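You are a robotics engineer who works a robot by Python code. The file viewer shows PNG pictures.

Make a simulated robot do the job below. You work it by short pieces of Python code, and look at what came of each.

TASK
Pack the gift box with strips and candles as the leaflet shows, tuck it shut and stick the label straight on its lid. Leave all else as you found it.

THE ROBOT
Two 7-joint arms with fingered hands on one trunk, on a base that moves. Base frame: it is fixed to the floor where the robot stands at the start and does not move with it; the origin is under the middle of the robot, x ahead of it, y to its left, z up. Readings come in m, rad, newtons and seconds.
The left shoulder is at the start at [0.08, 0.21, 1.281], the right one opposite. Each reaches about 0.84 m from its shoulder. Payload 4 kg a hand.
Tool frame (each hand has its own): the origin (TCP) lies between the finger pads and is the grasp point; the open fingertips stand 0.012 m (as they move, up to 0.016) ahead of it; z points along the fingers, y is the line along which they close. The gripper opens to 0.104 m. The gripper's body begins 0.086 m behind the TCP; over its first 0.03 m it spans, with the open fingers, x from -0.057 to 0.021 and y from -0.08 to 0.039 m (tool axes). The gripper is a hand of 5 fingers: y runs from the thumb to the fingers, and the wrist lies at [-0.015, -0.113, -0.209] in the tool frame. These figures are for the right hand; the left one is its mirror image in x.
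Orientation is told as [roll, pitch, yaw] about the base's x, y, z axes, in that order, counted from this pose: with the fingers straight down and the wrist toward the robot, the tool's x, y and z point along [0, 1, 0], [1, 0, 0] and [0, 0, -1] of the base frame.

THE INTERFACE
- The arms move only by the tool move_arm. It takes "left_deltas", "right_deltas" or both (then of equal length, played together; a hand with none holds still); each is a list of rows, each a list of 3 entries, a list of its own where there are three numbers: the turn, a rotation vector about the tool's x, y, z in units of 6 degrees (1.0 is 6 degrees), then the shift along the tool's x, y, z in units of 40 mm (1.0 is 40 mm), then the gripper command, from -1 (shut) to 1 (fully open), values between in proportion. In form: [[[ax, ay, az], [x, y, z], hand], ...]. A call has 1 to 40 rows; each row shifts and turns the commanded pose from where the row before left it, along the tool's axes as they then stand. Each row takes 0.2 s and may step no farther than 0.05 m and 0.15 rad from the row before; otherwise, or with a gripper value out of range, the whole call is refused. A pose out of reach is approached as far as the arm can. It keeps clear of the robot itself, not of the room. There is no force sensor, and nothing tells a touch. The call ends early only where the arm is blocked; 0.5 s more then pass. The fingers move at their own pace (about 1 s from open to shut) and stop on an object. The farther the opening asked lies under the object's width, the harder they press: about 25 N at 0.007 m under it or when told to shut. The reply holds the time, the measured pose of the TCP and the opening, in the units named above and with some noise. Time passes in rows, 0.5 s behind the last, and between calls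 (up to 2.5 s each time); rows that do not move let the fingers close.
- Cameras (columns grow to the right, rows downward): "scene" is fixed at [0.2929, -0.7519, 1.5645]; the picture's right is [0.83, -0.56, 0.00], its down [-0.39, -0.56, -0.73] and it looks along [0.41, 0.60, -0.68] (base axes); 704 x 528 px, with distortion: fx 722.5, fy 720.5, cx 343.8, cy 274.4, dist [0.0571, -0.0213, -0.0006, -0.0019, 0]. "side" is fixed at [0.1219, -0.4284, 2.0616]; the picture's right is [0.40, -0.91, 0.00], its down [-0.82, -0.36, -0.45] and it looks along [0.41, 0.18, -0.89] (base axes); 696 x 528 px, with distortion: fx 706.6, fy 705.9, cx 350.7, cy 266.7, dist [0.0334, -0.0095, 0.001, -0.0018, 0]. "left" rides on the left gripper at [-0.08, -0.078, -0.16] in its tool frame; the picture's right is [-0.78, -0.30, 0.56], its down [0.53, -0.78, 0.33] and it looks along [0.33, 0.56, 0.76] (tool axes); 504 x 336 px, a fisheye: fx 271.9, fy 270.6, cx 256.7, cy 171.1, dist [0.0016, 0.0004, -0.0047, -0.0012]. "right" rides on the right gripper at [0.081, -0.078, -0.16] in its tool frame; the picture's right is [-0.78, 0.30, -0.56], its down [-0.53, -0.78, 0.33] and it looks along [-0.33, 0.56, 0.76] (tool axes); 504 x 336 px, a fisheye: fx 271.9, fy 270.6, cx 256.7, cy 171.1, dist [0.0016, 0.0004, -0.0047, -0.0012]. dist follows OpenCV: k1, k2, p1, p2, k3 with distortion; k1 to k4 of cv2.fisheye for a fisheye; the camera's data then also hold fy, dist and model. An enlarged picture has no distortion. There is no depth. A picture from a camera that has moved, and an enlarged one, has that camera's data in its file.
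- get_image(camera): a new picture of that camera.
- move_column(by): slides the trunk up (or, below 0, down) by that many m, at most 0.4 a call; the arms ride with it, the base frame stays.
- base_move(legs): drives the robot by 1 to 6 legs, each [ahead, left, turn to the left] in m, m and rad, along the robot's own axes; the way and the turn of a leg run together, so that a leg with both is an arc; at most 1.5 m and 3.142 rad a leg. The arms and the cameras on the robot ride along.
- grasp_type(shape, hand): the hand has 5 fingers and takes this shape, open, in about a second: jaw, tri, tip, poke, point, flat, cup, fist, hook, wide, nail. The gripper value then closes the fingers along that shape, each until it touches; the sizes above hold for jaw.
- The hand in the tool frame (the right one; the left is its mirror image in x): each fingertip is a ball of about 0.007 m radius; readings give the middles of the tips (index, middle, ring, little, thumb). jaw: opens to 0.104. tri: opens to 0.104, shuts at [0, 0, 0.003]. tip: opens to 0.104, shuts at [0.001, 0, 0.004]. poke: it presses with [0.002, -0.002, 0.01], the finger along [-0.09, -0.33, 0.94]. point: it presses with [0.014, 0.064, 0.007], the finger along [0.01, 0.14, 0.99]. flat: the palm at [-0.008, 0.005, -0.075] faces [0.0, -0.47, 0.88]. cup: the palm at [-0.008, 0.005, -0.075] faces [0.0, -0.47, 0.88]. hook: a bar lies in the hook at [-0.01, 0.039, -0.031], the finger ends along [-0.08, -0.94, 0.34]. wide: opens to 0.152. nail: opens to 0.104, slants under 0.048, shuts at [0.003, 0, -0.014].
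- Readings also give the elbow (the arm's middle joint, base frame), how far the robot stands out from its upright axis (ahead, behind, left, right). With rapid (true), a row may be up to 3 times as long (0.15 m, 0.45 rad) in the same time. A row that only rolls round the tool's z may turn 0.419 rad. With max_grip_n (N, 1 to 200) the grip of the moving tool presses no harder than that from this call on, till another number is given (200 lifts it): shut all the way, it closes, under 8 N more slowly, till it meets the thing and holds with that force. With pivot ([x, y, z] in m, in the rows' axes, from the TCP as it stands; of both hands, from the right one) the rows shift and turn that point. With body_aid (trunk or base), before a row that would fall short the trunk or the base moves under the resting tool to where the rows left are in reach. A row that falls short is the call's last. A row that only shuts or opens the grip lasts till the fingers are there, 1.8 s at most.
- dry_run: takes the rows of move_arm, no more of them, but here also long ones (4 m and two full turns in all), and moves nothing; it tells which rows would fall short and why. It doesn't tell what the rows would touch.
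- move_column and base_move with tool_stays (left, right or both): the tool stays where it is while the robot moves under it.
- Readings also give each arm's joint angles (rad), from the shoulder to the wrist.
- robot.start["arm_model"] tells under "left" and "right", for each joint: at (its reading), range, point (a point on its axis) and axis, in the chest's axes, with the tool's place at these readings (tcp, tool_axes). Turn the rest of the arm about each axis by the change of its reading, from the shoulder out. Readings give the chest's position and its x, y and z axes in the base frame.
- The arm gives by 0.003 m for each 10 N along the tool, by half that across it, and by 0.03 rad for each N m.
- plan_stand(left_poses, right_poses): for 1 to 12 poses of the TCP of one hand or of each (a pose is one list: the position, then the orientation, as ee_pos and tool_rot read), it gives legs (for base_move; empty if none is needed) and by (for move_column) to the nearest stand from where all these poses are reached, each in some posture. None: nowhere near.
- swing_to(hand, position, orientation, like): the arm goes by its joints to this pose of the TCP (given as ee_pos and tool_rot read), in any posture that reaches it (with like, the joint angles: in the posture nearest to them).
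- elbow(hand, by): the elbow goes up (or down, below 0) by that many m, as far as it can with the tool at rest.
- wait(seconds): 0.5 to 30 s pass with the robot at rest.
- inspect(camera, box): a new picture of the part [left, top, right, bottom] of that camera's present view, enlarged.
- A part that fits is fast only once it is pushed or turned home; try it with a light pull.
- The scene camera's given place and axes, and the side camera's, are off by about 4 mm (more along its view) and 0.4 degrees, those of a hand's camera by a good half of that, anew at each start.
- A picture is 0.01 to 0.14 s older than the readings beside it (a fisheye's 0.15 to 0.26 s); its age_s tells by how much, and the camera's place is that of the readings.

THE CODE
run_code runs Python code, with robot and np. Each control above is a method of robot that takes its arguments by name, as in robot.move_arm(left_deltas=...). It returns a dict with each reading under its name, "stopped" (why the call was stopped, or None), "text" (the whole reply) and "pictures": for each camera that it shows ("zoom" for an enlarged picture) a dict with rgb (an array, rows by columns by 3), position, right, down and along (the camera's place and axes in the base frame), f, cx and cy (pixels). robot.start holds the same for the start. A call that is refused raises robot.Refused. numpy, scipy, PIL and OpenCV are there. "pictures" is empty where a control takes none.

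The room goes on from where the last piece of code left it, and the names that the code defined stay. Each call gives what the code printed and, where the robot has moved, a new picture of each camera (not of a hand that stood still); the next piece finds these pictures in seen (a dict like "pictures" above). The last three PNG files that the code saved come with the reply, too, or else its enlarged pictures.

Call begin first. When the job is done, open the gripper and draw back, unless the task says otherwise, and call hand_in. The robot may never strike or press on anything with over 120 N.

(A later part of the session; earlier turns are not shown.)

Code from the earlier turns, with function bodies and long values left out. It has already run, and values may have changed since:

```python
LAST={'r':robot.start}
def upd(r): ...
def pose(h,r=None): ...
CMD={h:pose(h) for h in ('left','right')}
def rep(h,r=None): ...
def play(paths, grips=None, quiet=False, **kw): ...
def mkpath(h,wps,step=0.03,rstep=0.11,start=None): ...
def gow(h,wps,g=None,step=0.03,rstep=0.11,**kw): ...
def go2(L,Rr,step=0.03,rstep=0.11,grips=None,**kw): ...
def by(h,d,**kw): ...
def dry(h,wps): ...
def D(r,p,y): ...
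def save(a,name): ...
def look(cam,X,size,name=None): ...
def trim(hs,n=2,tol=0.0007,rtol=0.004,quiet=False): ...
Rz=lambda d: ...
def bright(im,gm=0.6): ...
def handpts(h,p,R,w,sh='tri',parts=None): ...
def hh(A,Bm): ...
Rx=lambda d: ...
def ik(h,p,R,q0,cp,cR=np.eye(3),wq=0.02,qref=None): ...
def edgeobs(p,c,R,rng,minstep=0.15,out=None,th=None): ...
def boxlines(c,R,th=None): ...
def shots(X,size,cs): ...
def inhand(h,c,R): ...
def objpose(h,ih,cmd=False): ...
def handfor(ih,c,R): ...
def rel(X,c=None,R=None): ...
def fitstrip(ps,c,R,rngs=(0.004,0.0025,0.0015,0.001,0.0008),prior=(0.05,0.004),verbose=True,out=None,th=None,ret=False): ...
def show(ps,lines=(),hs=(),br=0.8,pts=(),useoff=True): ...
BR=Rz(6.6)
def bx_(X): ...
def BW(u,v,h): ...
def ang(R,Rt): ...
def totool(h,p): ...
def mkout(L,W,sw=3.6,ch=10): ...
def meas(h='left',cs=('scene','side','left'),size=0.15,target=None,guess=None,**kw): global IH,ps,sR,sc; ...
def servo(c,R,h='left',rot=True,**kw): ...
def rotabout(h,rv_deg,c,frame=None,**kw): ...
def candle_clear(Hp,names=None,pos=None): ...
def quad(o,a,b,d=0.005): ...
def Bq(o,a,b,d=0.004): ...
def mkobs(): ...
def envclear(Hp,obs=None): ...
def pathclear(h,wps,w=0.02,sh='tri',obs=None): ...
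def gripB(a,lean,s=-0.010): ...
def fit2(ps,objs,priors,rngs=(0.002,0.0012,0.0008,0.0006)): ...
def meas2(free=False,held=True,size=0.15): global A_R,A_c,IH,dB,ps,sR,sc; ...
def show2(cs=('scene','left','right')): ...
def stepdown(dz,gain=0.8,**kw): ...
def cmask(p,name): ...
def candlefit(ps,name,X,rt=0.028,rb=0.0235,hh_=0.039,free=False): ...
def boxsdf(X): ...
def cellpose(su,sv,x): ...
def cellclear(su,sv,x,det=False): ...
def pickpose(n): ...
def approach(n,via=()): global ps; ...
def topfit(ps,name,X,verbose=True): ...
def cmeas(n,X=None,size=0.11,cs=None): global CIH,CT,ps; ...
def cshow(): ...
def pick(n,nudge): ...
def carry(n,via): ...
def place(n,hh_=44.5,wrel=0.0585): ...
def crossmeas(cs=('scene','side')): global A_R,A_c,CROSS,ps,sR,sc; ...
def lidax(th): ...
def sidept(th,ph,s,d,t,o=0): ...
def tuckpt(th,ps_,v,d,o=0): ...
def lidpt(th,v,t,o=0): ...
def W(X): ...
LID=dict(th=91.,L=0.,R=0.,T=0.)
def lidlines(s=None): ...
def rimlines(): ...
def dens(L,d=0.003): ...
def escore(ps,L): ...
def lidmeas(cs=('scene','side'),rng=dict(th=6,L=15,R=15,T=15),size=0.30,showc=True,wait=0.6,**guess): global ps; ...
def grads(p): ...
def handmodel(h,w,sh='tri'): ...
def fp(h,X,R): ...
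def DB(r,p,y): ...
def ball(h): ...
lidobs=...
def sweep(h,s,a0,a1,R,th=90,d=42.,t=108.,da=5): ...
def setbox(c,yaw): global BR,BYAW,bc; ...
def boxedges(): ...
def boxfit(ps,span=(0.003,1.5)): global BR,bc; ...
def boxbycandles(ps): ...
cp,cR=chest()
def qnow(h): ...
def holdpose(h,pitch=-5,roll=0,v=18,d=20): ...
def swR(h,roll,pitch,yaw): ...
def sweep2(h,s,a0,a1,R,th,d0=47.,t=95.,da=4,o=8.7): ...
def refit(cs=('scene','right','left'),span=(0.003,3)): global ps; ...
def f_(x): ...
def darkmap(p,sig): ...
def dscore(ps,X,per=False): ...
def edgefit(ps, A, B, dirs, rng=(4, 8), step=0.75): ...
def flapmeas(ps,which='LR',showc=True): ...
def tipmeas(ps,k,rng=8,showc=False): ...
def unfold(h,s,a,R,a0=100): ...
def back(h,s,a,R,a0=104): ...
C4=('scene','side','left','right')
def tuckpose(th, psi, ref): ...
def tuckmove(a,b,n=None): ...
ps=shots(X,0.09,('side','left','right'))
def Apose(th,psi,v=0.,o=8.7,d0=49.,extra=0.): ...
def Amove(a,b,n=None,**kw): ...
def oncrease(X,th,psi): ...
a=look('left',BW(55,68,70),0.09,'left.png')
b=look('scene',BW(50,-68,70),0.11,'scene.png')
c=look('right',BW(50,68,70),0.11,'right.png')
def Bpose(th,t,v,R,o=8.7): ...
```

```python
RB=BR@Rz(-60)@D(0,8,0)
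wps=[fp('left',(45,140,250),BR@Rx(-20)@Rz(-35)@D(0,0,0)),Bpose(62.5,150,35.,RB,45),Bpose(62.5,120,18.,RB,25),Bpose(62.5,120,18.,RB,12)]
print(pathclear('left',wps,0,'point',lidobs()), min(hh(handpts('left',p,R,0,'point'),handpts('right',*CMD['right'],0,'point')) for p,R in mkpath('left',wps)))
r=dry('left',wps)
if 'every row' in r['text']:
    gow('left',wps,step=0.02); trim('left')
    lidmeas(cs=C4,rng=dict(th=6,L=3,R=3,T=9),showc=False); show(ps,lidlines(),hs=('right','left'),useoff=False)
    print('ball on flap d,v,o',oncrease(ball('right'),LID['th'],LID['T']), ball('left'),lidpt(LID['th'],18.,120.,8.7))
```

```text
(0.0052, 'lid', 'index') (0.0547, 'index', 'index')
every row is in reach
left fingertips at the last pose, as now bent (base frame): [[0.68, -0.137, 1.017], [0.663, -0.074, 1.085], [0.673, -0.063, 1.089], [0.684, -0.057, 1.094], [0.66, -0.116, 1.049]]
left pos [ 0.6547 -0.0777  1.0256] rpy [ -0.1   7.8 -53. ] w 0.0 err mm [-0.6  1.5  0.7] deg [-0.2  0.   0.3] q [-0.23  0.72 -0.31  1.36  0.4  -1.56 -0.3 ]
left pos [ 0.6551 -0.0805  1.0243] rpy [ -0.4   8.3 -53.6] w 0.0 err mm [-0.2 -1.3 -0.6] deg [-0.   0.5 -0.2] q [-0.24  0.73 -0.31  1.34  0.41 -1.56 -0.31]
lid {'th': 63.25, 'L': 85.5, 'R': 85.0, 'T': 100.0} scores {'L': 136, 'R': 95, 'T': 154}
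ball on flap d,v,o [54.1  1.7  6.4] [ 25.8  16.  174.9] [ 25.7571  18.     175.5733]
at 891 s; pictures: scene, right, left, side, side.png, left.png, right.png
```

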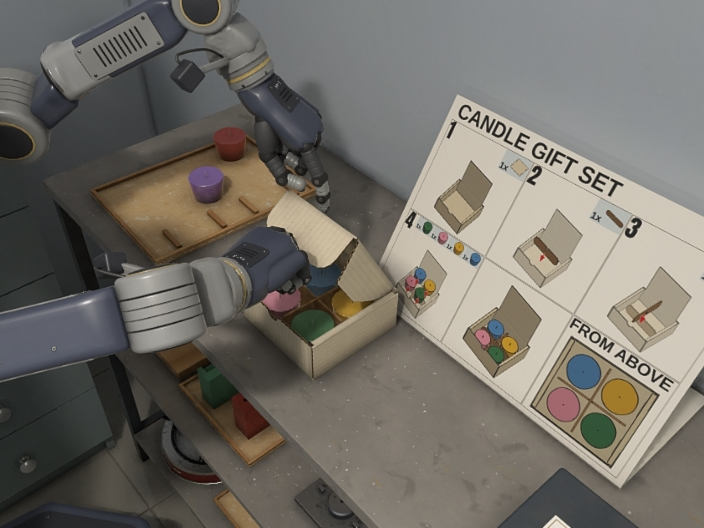

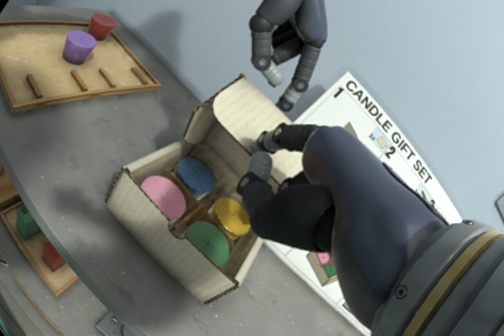

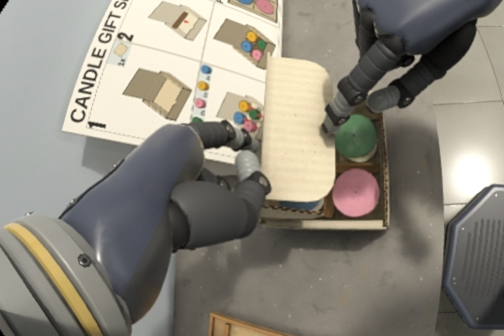

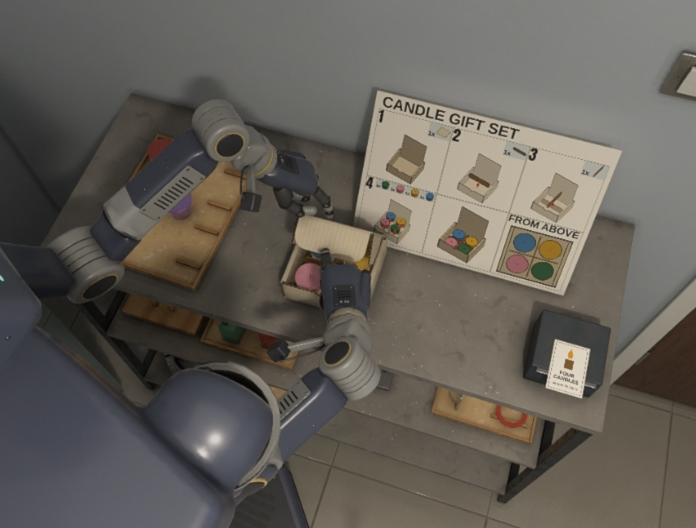

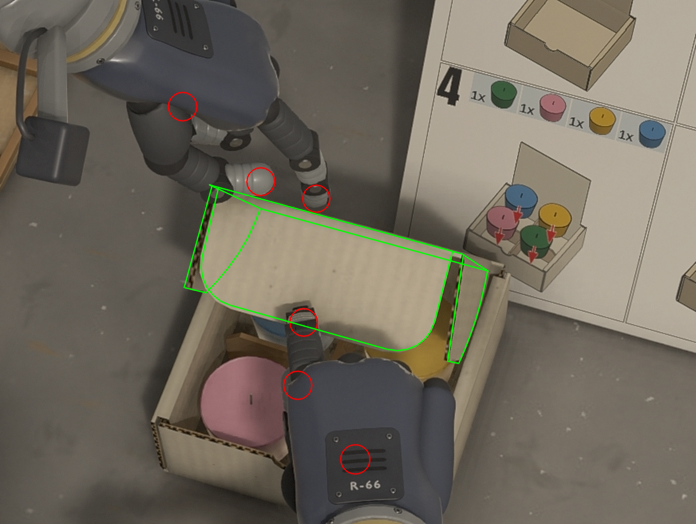

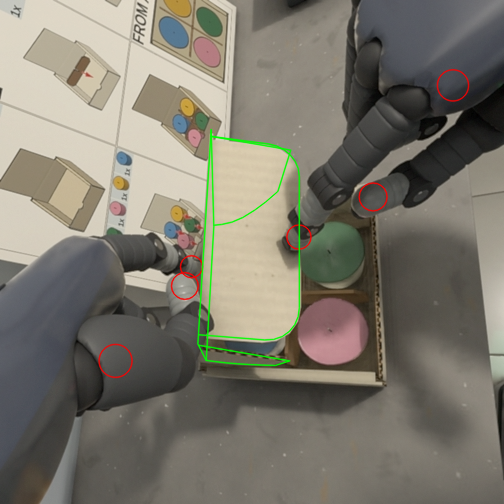

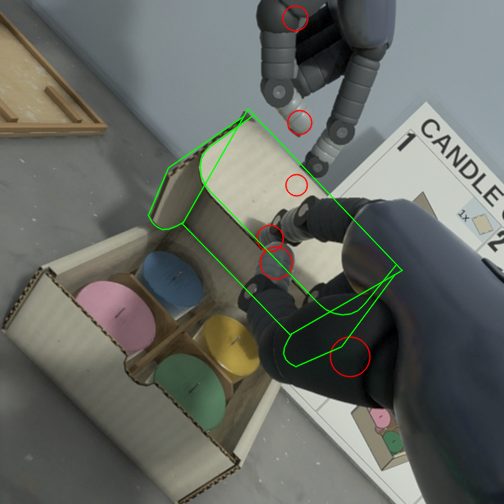

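```python
def Bt(th): return 120-7*np.deg2rad(63-th)
def ABmove(a,b,n=None,ob=8.7,**kw):
    n=n or int(abs(b[1]-a[1])/3+abs(b[0]-a[0])/1.5)+1
    S=[np.array(a)+(np.array(b)-np.array(a))*k/n for k in range(1,n+1)]
    return play({'right':[Apose(*s,**kw)[0] for s in S],'left':[Bpose(s[0],Bt(s[0]),18.,RB,ob) for s in S]},quiet=True)
n=6
play({'right':[Apose(58,100-10*k/n)[0] for k in range(1,n+1)],'left':[Bpose(63-5*k/n,Bt(63-5*k/n),18.,RB) for k in range(1,n+1)]},quiet=True)
ABmove((58,90),(38,92))
refit(C4,span=(0.003,1.5))
lidmeas(cs=C4,rng=dict(th=6,L=3,R=3,T=12),showc=False,th=39.,T=92.,L=87.,R=87.,wait=0); show(ps,lidlines(),hs=('right','left'),useoff=False)
print('ball on flap d,v,o',oncrease(ball('right'),LID['th'],LID['T']),Apose(38,92)[1], ball('left'),lidpt(LID['th'],18.,Bt(38),8.7))
```

```text
box [ 0.6565 -0.1575  0.8397] yaw 6.74 score 682 moved [-0.1  0.1  0.1]
lid {'th': 39.0, 'L': 85.5, 'R': 84.0, 'T': 89.0} scores {'L': 69, 'R': 87, 'T': 117}
ball on flap d,v,o [45.  -0.1  5.6] 40.57983355667856 [-15.7  18.  143. ] [-13.4088  18.     144.8575]
at 897 s; pictures: scene, right, left, side, side.png, left.png, right.png
```

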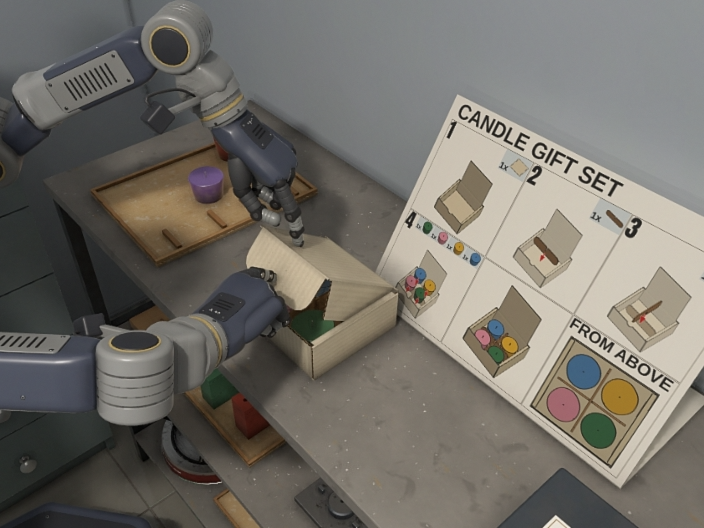

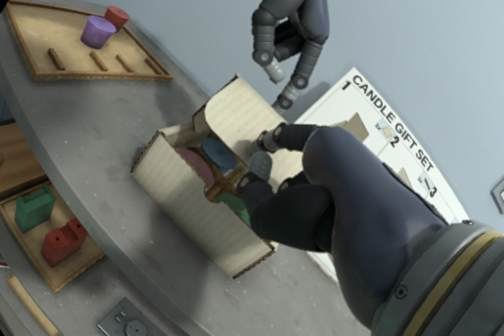

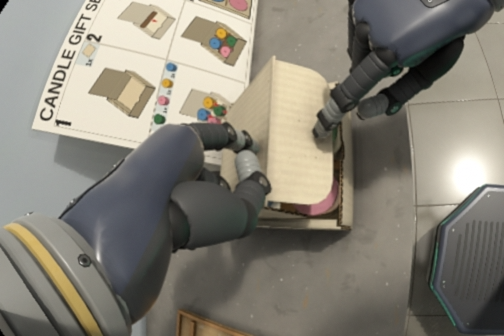

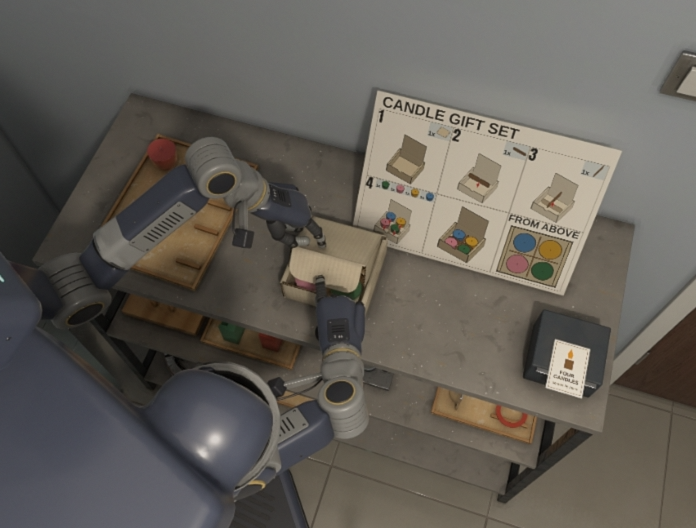

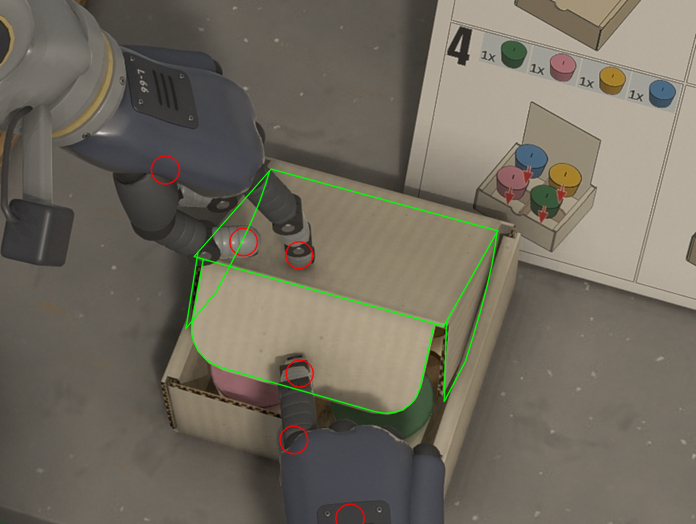

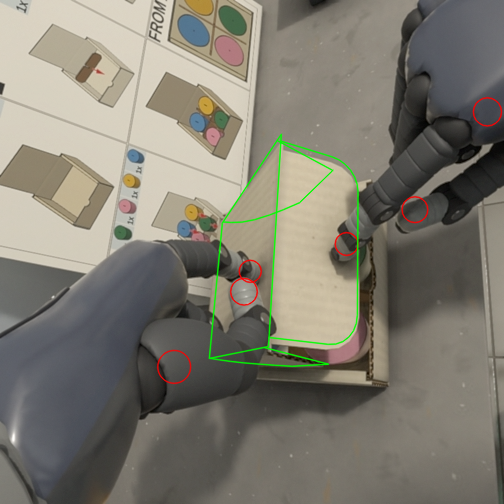

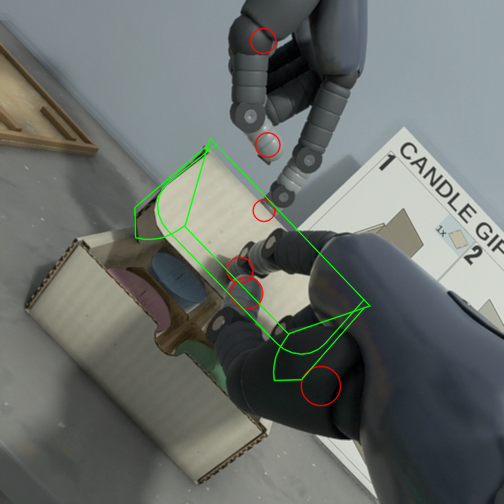

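```python
ABmove((38,92),(32,98)); ABmove((32,98),(26,106))
refit(C4,span=(0.003,1.5))
lidmeas(cs=C4,rng=dict(th=4.5,L=0,R=0,T=9),showc=False,th=27.,T=103.,L=87.,R=87.,wait=0)
print('ball on flap d,v,o',oncrease(ball('right'),LID['th'],LID['T']),Apose(26,106)[1], ball('left'),lidpt(LID['th'],18.,Bt(26),8.7),'tip',tuckpt(LID['th'],LID['T'],0.,57.))
ps=shots(BW(-66,20,72),0.17,('side','left','right'))
for p in ps: save(bright(p['rgb'],0.75),p['cam']+'.png')
```

```text
box [ 0.6581 -0.1569  0.8397] yaw 6.7 score 746 moved [ 1.6  0.7 -0. ]
lid {'th': 26.25, 'L': 87.0, 'R': 87.0, 'T': 100.0} scores {'L': 80, 'R': 57, 'T': 172}
ball on flap d,v,o [41.6  0.5  6.3] 38.73746399827334 [-32.4  15.1 123.2] [-27.7226  18.     123.3781] tip [-70.8577   0.      72.361 ]
at 902 s; pictures: scene, right, left, side, side.png, left.png, right.png
```

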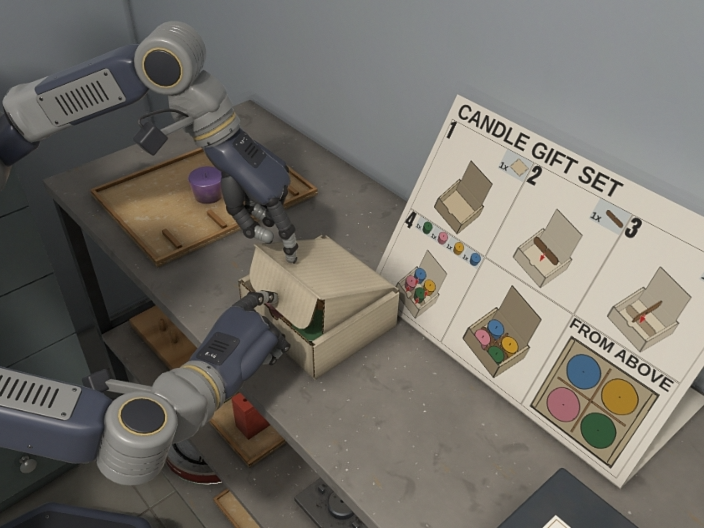

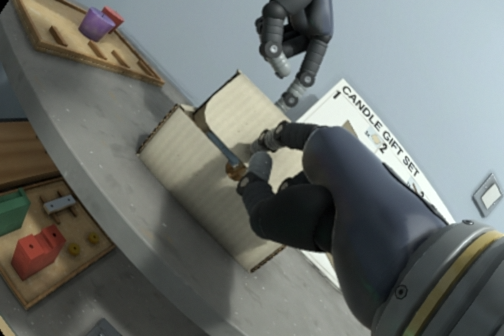

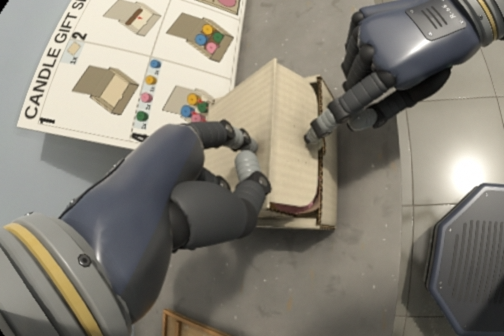

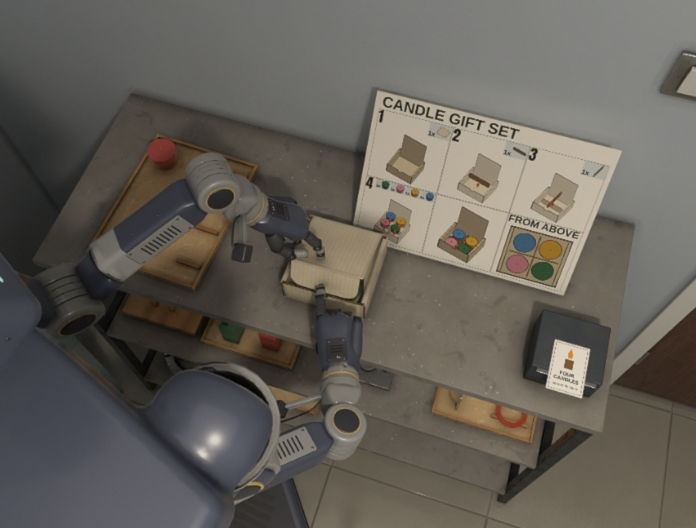

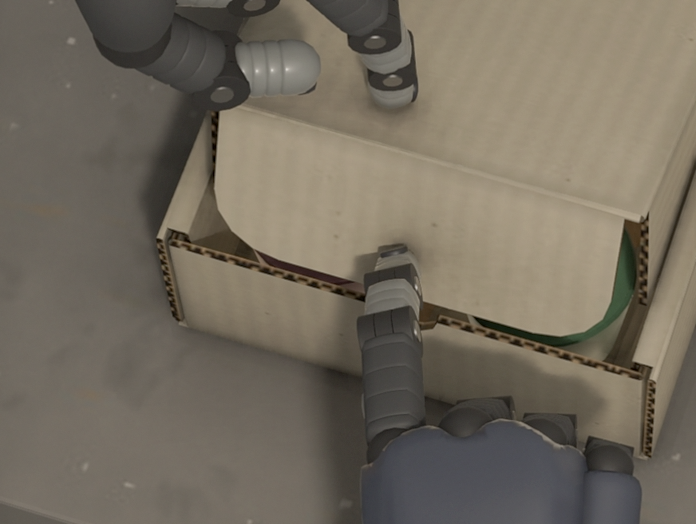

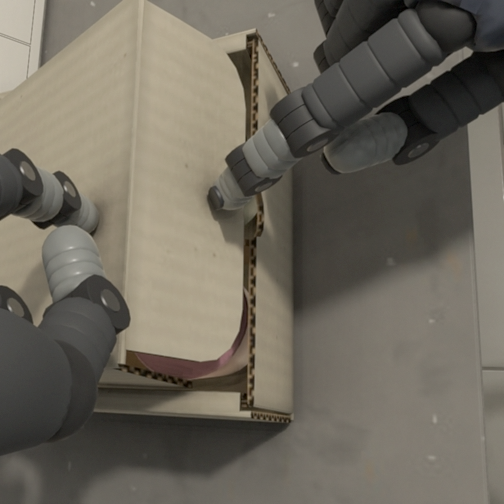

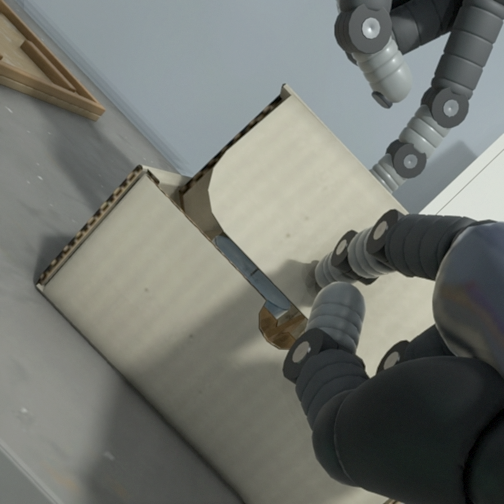

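```python
print(bx_(ps[1]['position']))
ABmove((26,106),(25.5,110),n=3); ABmove((25.5,110),(23,110),n=3)
upd(robot.wait(seconds=0.6))
refit(C4,span=(0.0015,1.5))
lidmeas(cs=C4,rng=dict(th=3,L=0,R=0,T=6),showc=False,th=23.,T=104.,L=87.,R=87.,wait=0)
print('ball on flap d,v,o',oncrease(ball('right'),LID['th'],LID['T']),ball('right'), ball('left'),'tip',tuckpt(LID['th'],LID['T'],0.,57.))
ps=shots(BW(-66,20,72),0.14,('side','left','right'))
for p in ps: save(bright(p['rgb'],0.75),p['cam']+'.png')
```

```text
[-147.    84.6  304.2]
box [ 0.6613 -0.1567  0.8397] yaw 6.47 score 741 moved [ 3.2  0.2 -0.2]
lid {'th': 23.0, 'L': 87.0, 'R': 87.0, 'T': 104.0} scores {'L': 63, 'R': 61, 'T': 151}
ball on flap d,v,o [40.6  0.1  9.3] [-73.8   0.1  81.1] [-36.1  16.9 118. ] tip [-67.1682   0.      63.4902]
at 905 s; pictures: scene, right, left, side, side.png, left.png, right.png
```

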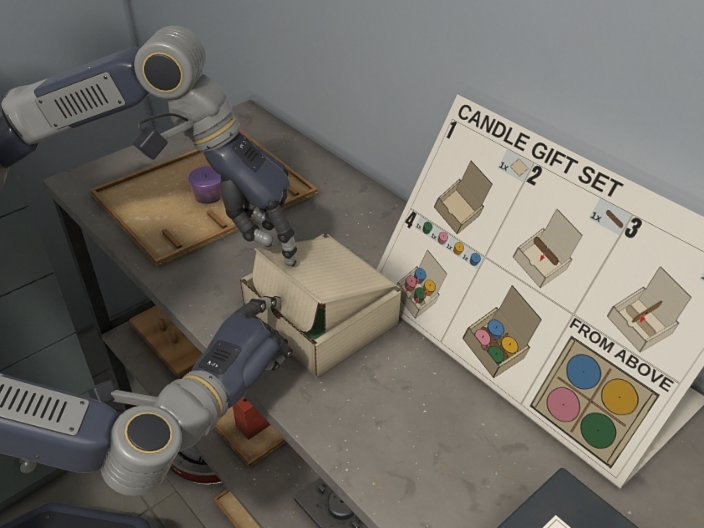

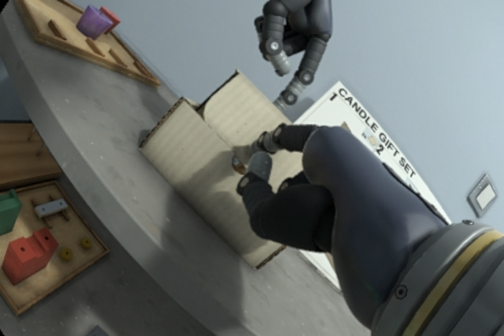

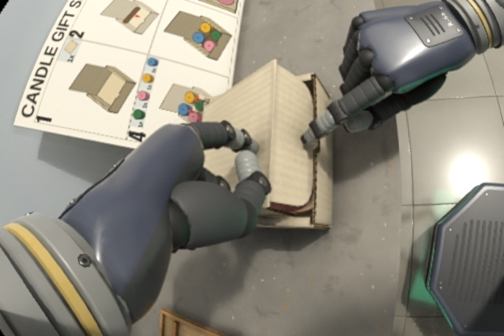

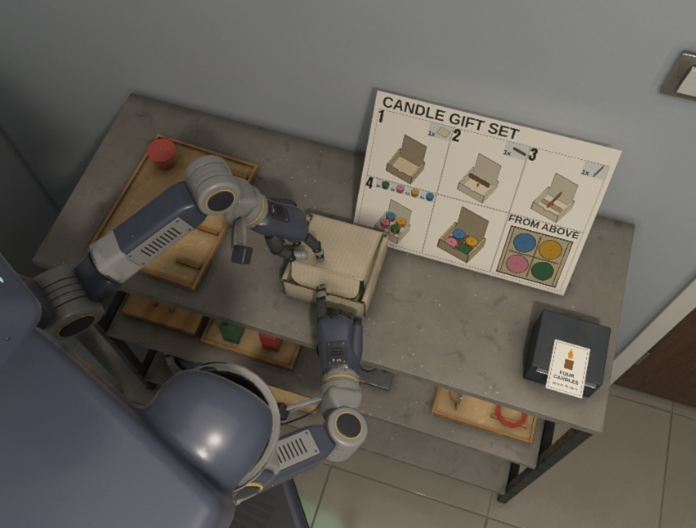

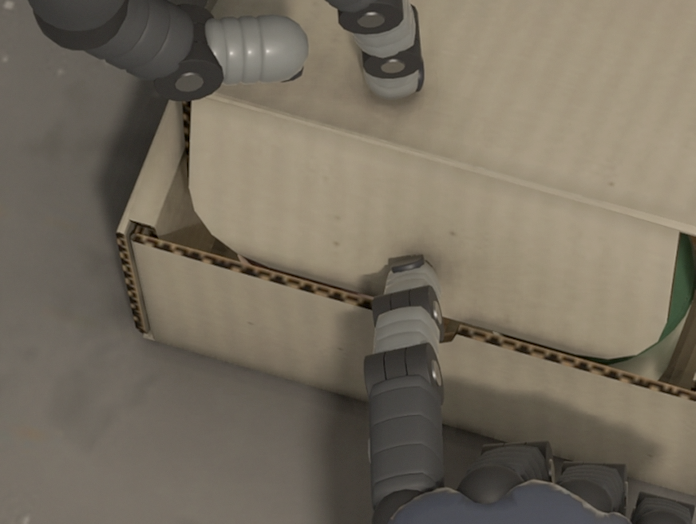

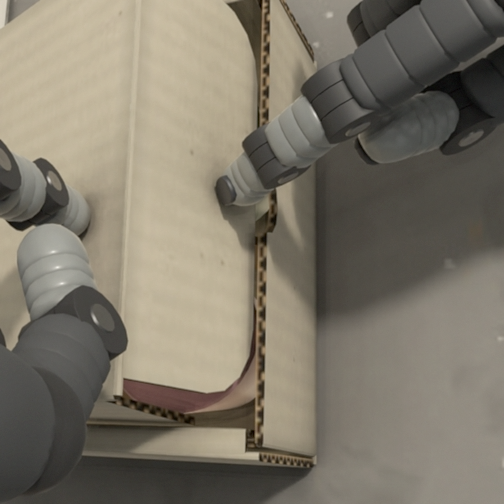

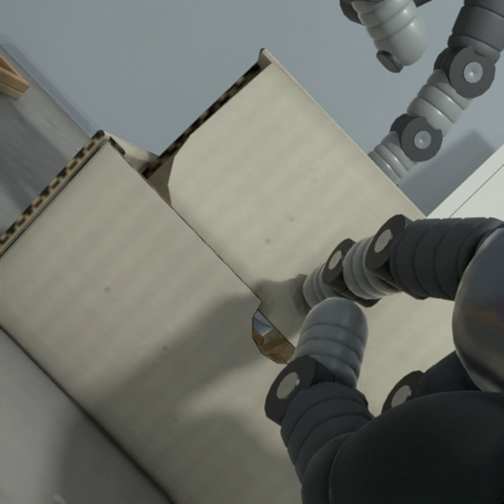

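```python
dA=Apose(20,111.5)[0][0]-Apose(23,110)[0][0]; RA2=Apose(20,111.5)[0][1]
dB_=Bpose(20,Bt(20),18.,RB)[0]-Bpose(23,Bt(23),18.,RB)[0]+BR@np.array([-0.001,0,0])
go2((CMD['left'][0]+dB_,None),(CMD['right'][0]+dA,RA2),step=0.002)
refit(C4,span=(0.0015,1.5))
lidmeas(cs=C4,rng=dict(th=3,L=0,R=0,T=6),showc=False,th=20.5,T=104.,L=87.,R=87.,wait=0)
print('ball on flap d,v,o',oncrease(ball('right'),LID['th'],LID['T']),ball('right'), ball('left'),'tip',tuckpt(LID['th'],LID['T'],0.,57.))
ps=shots(BW(-66,10,72),0.15,('side','left','right'))
for p in ps: save(bright(p['rgb'],0.75),p['cam']+'.png')
```

```text
left pos [ 0.5963 -0.0865  0.9587] rpy [ -0.5   8.1 -53.5] w 0.096 err mm [ 0.2 -1.  -1.6] deg [-0.2  0.4 -0.1] q [-0.25  0.48 -0.36  1.49  0.32 -1.46 -0.27]
right pos [ 0.5556 -0.203   0.8743] rpy [-10.5 -41.4  33.7] w 0.0959 err mm [-1.4 -0.4 -0.7] deg [0.1 0.4 0.3] q [ 0.92 -0.4  -0.24  1.54  1.48 -1.06 -2.1 ]
box [ 0.6628 -0.1562  0.8397] yaw 6.69 score 793 moved [1.5 0.5 0.2]
lid {'th': 19.0, 'L': 87.0, 'R': 87.0, 'T': 107.0} scores {'L': 58, 'R': 62, 'T': 141}
ball on flap d,v,o [37.6  0.5 12.3] [-75.4   0.5  73.4] [-38.8  15.  110.3] tip [-63.7801   0.      53.6026]
at 907 s; pictures: scene, right, left, side, side.png, left.png, right.png
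```

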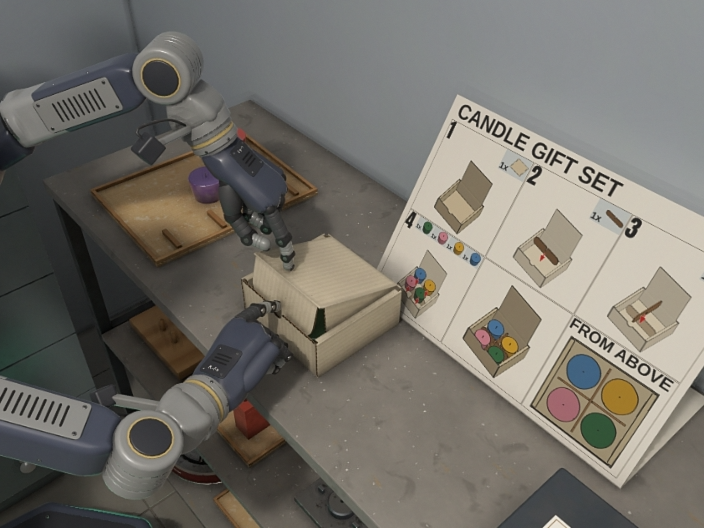

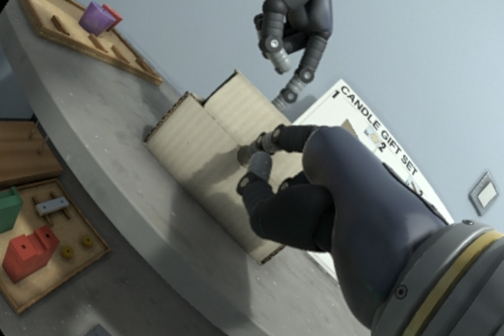

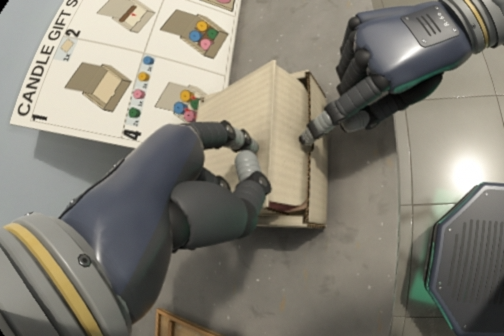

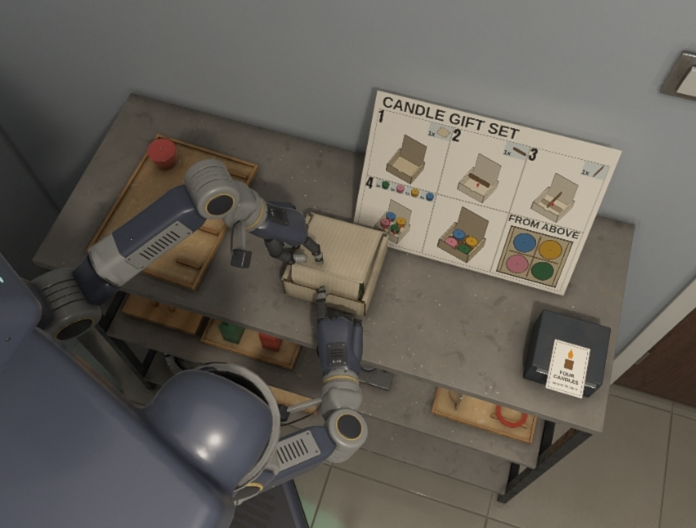

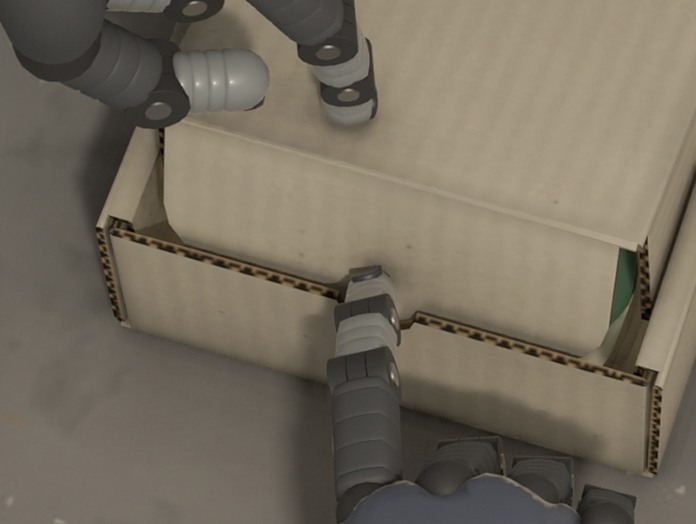

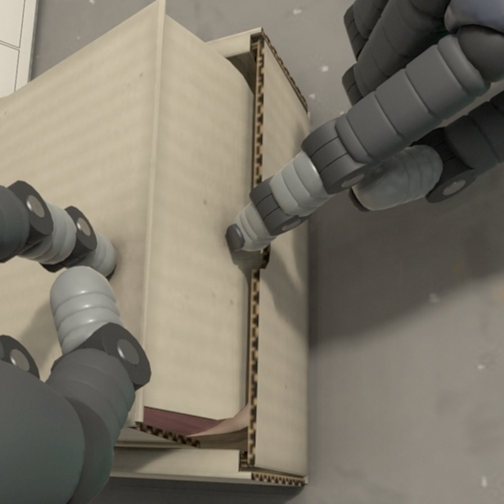

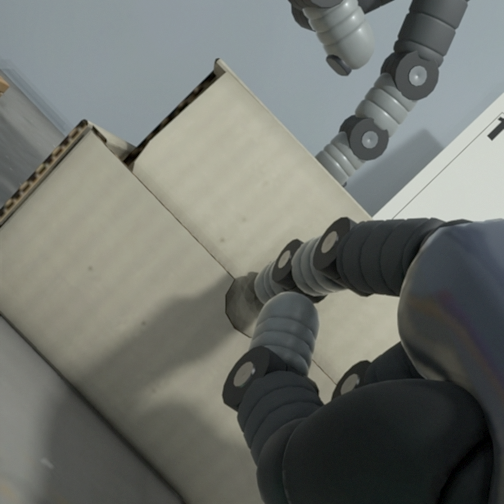

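```python
by('right',BR@np.array([-0.008,0,0.001]),step=0.002,quiet=True)
by('right',BR@np.array([-0.030,0,0.015]),step=0.01,quiet=True)
def Bdown(a,b):
    p,R=CMD['left']; b0=Bpose(a,Bt(a),18.,RB)[0]; n=int(abs(a-b)/0.8)+1
    play({'left':[(p+Bpose(t,Bt(t),18.,RB)[0]-b0,R) for t in np.linspace(a,b,n+1)[1:]]},quiet=True)
Bdown(20,9)
refit(C4,span=(0.0015,1.5))
print(ball('left')); rep('left')
ps=shots(BW(-30,0,65),0.22,('scene','left','right'))
for p in ps: save(bright(p['rgb'],0.8),p['cam']+'.png')
```

```text
box [ 0.6645 -0.1556  0.8397] yaw 6.83 score 868 moved [1.7 0.5 0.1]
[-46.5  16.1  91.7]
left pos [ 0.5901 -0.0863  0.9391] rpy [ -0.5   8.1 -53.5] w 0.0961 err mm [-0.2 -0.1 -0.1] deg [-0.2  0.4 -0.1] q [-0.25  0.44 -0.37  1.47  0.31 -1.4  -0.28]
at 913 s; pictures: scene, right, left, side, scene.png, left.png, right.png
```

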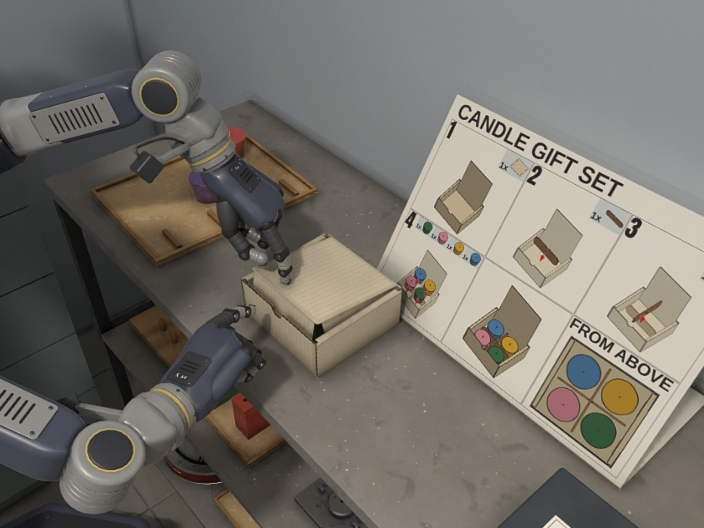

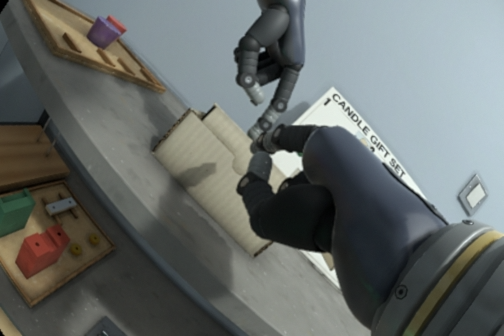

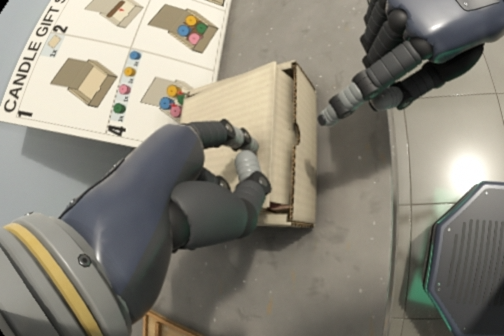

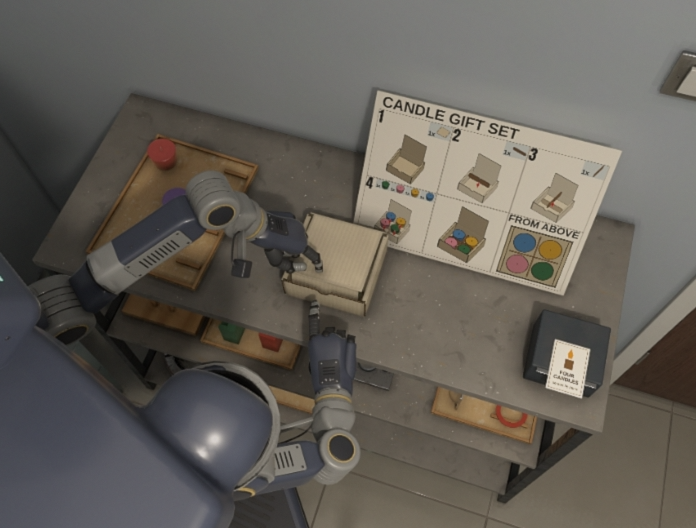

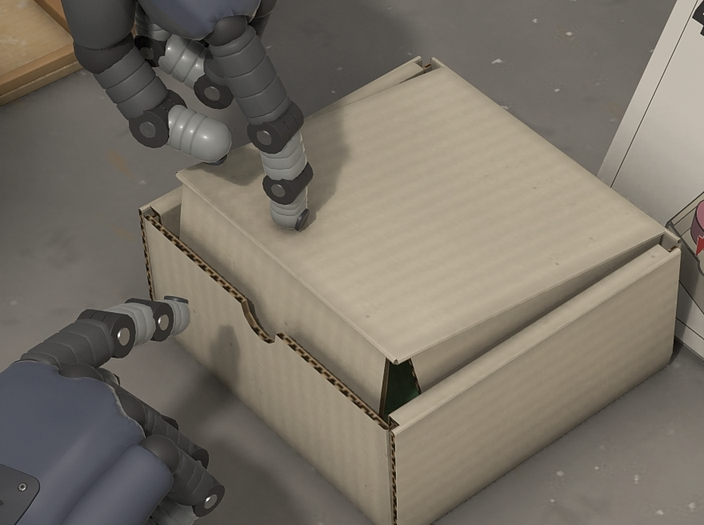

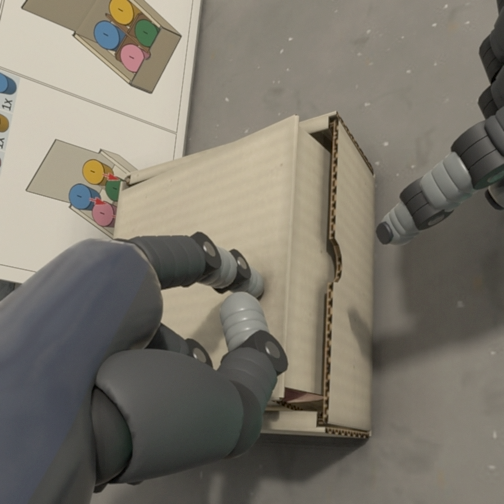

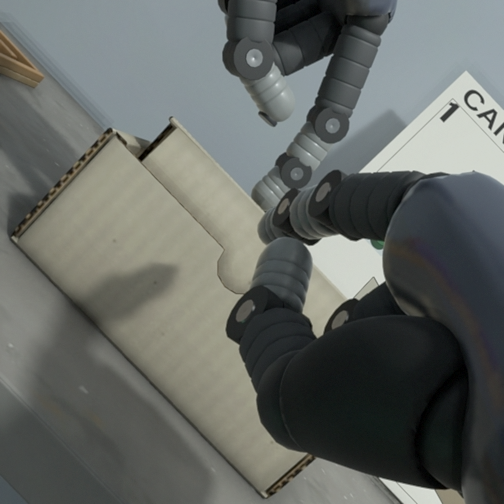

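```python
Bdown(9,3); upd(robot.wait(seconds=0.5)); print(ball('left'), LAST['r']['left_fingertips'][0]); rep('left')
Bdown(3,0); upd(robot.wait(seconds=0.5)); print(ball('left'), LAST['r']['left_fingertips'][0]); rep('left')
ps=shots(BW(-30,0,65),0.22,('scene','left','right'))
for p in ps: save(bright(p['rgb'],0.8),p['cam']+'.png')
```

```text
[-48.2  15.8  80.3] [-0.0136, 0.0624, 0.0002]
left pos [ 0.5889 -0.0879  0.9289] rpy [ -0.6   8.1 -53.5] w 0.0961 err mm [-0.  -1.5  1.4] deg [-0.3  0.5 -0. ] q [-0.25  0.42 -0.37  1.45  0.3  -1.36 -0.29]
[-50.2  16.8  72.8] [-0.0138, 0.0632, 0.0001]
left pos [ 0.5866 -0.0864  0.9216] rpy [ -0.5   8.3 -53.6] w 0.0 err mm [-2.1  0.  -0. ] deg [-0.1  0.5 -0.2] q [-0.25  0.41 -0.37  1.44  0.3  -1.35 -0.3 ]
at 918 s; pictures: scene, left, side, scene.png, left.png, right.png
```

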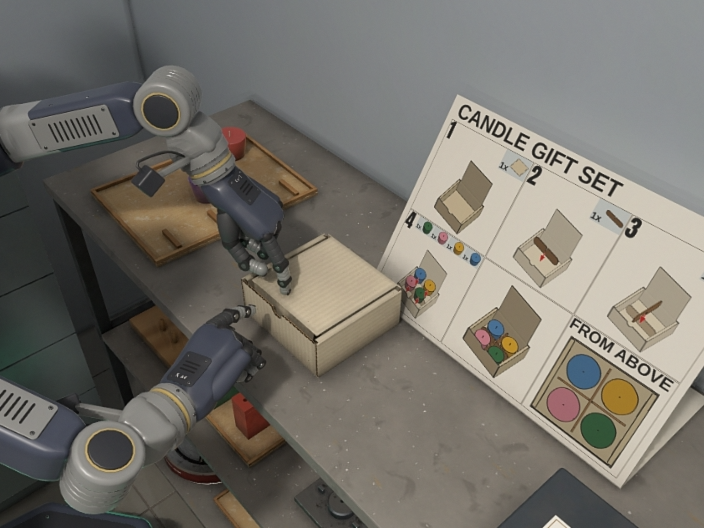

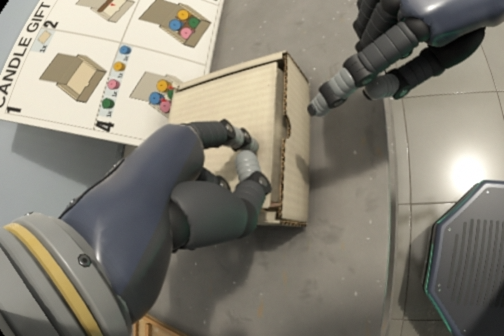

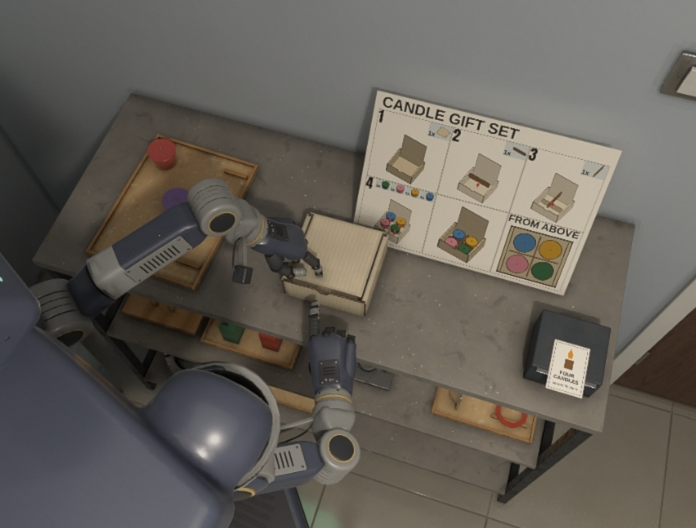

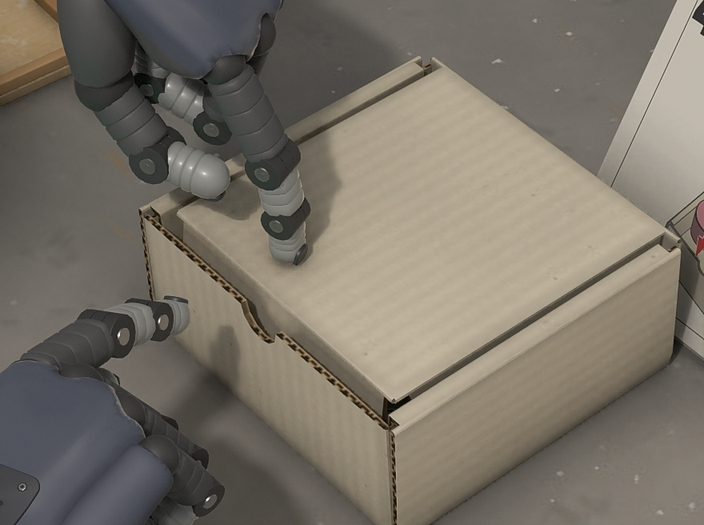

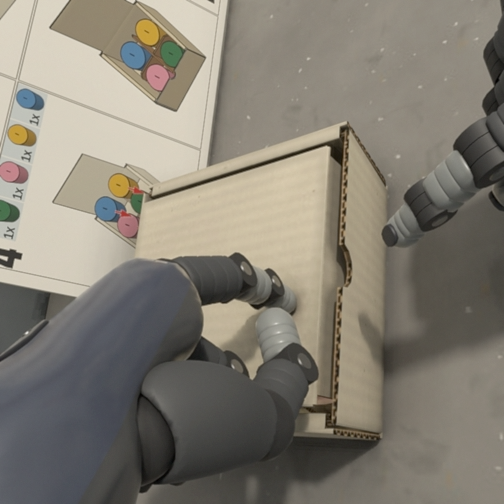

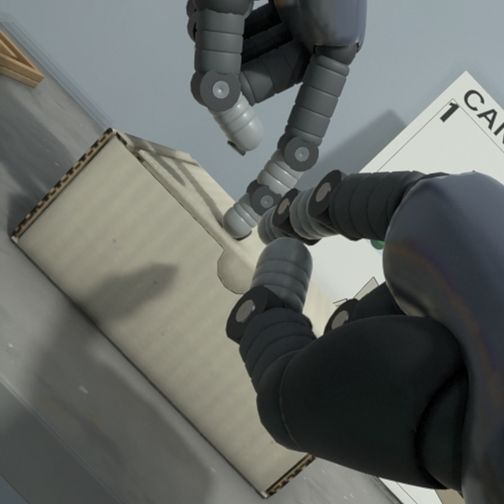

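```python
ims=[]
def strip_():
    p=look('right',BW(-69,45,64),0.08); return bright(p['rgb'],0.8)
ims.append(strip_())
for k in range(3):
    by('left',[0,0,-0.002],step=0.001,quiet=True); upd(robot.wait(seconds=0.8))
    print(ball('left'), LAST['r']['left_fingertips'][0], np.round((pose('left')[0]-CMD['left'][0])*1000,1)); ims.append(strip_())
    if (pose('left')[0]-CMD['left'][0])[2]>0.002: break
while len(ims)<4: ims.append(ims[-1]*0)
save(np.vstack([np.hstack(ims[:2]),np.hstack(ims[2:])]),'press.png')
```

```text
[-50.7  17.   70.2] [-0.014, 0.0622, -0.0003] [-2.  -0.5 -1.1]
[-49.7  14.8  69.1] [-0.0137, 0.063, -0.0014] [-1.5 -2.  -1.3]
[-50.4  15.7  68.5] [-0.0143, 0.0618, 0.0] [-1.1 -1.9  0.9]
at 923 s; pictures: scene, left, side, press.png
```

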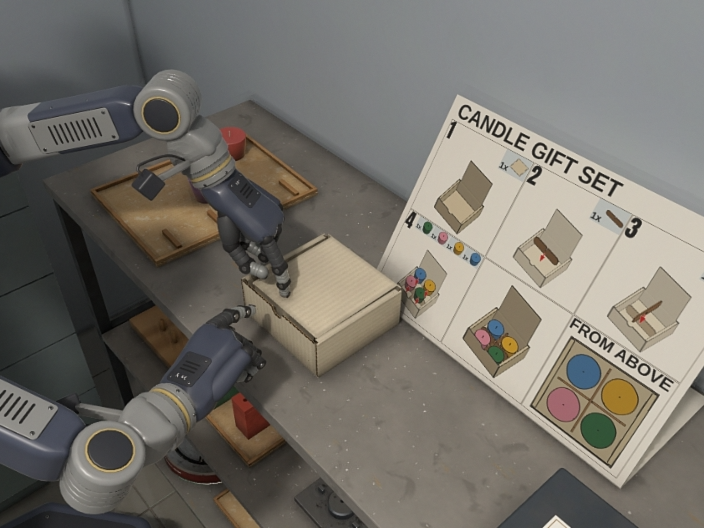

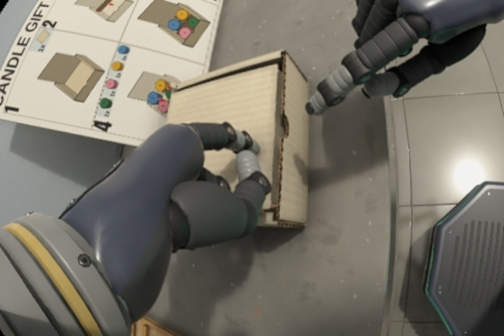

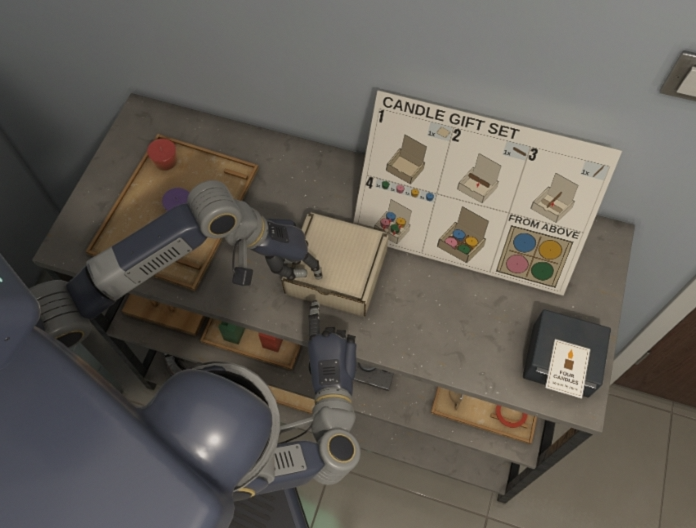

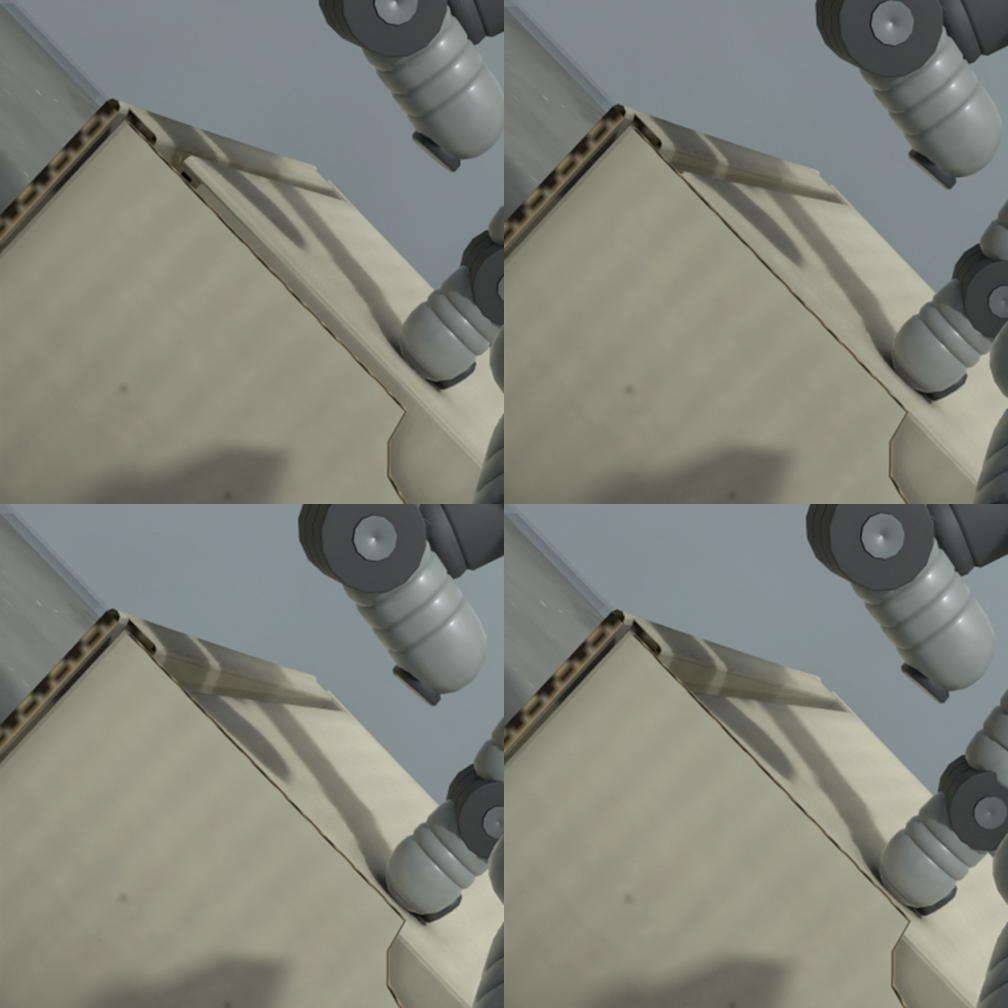

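```python
ims=[]
by('left',[0,0,0.008],step=0.001,quiet=True); upd(robot.wait(seconds=0.8)); ims.append(strip_())
by('left',[0,0,0.03],step=0.005,quiet=True); upd(robot.wait(seconds=0.8)); ims.append(strip_())
upd(robot.wait(seconds=10)); ims.append(strip_())
upd(robot.wait(seconds=20)); ims.append(strip_())
save(np.vstack([np.hstack(ims[:2]),np.hstack(ims[2:])]),'press.png')
p=look('scene',BW(0,0,50),0.27); save(bright(p['rgb'],0.8),'scene.png')
```

```text
at 958 s; pictures: scene, left, side, press.png, scene.png
```

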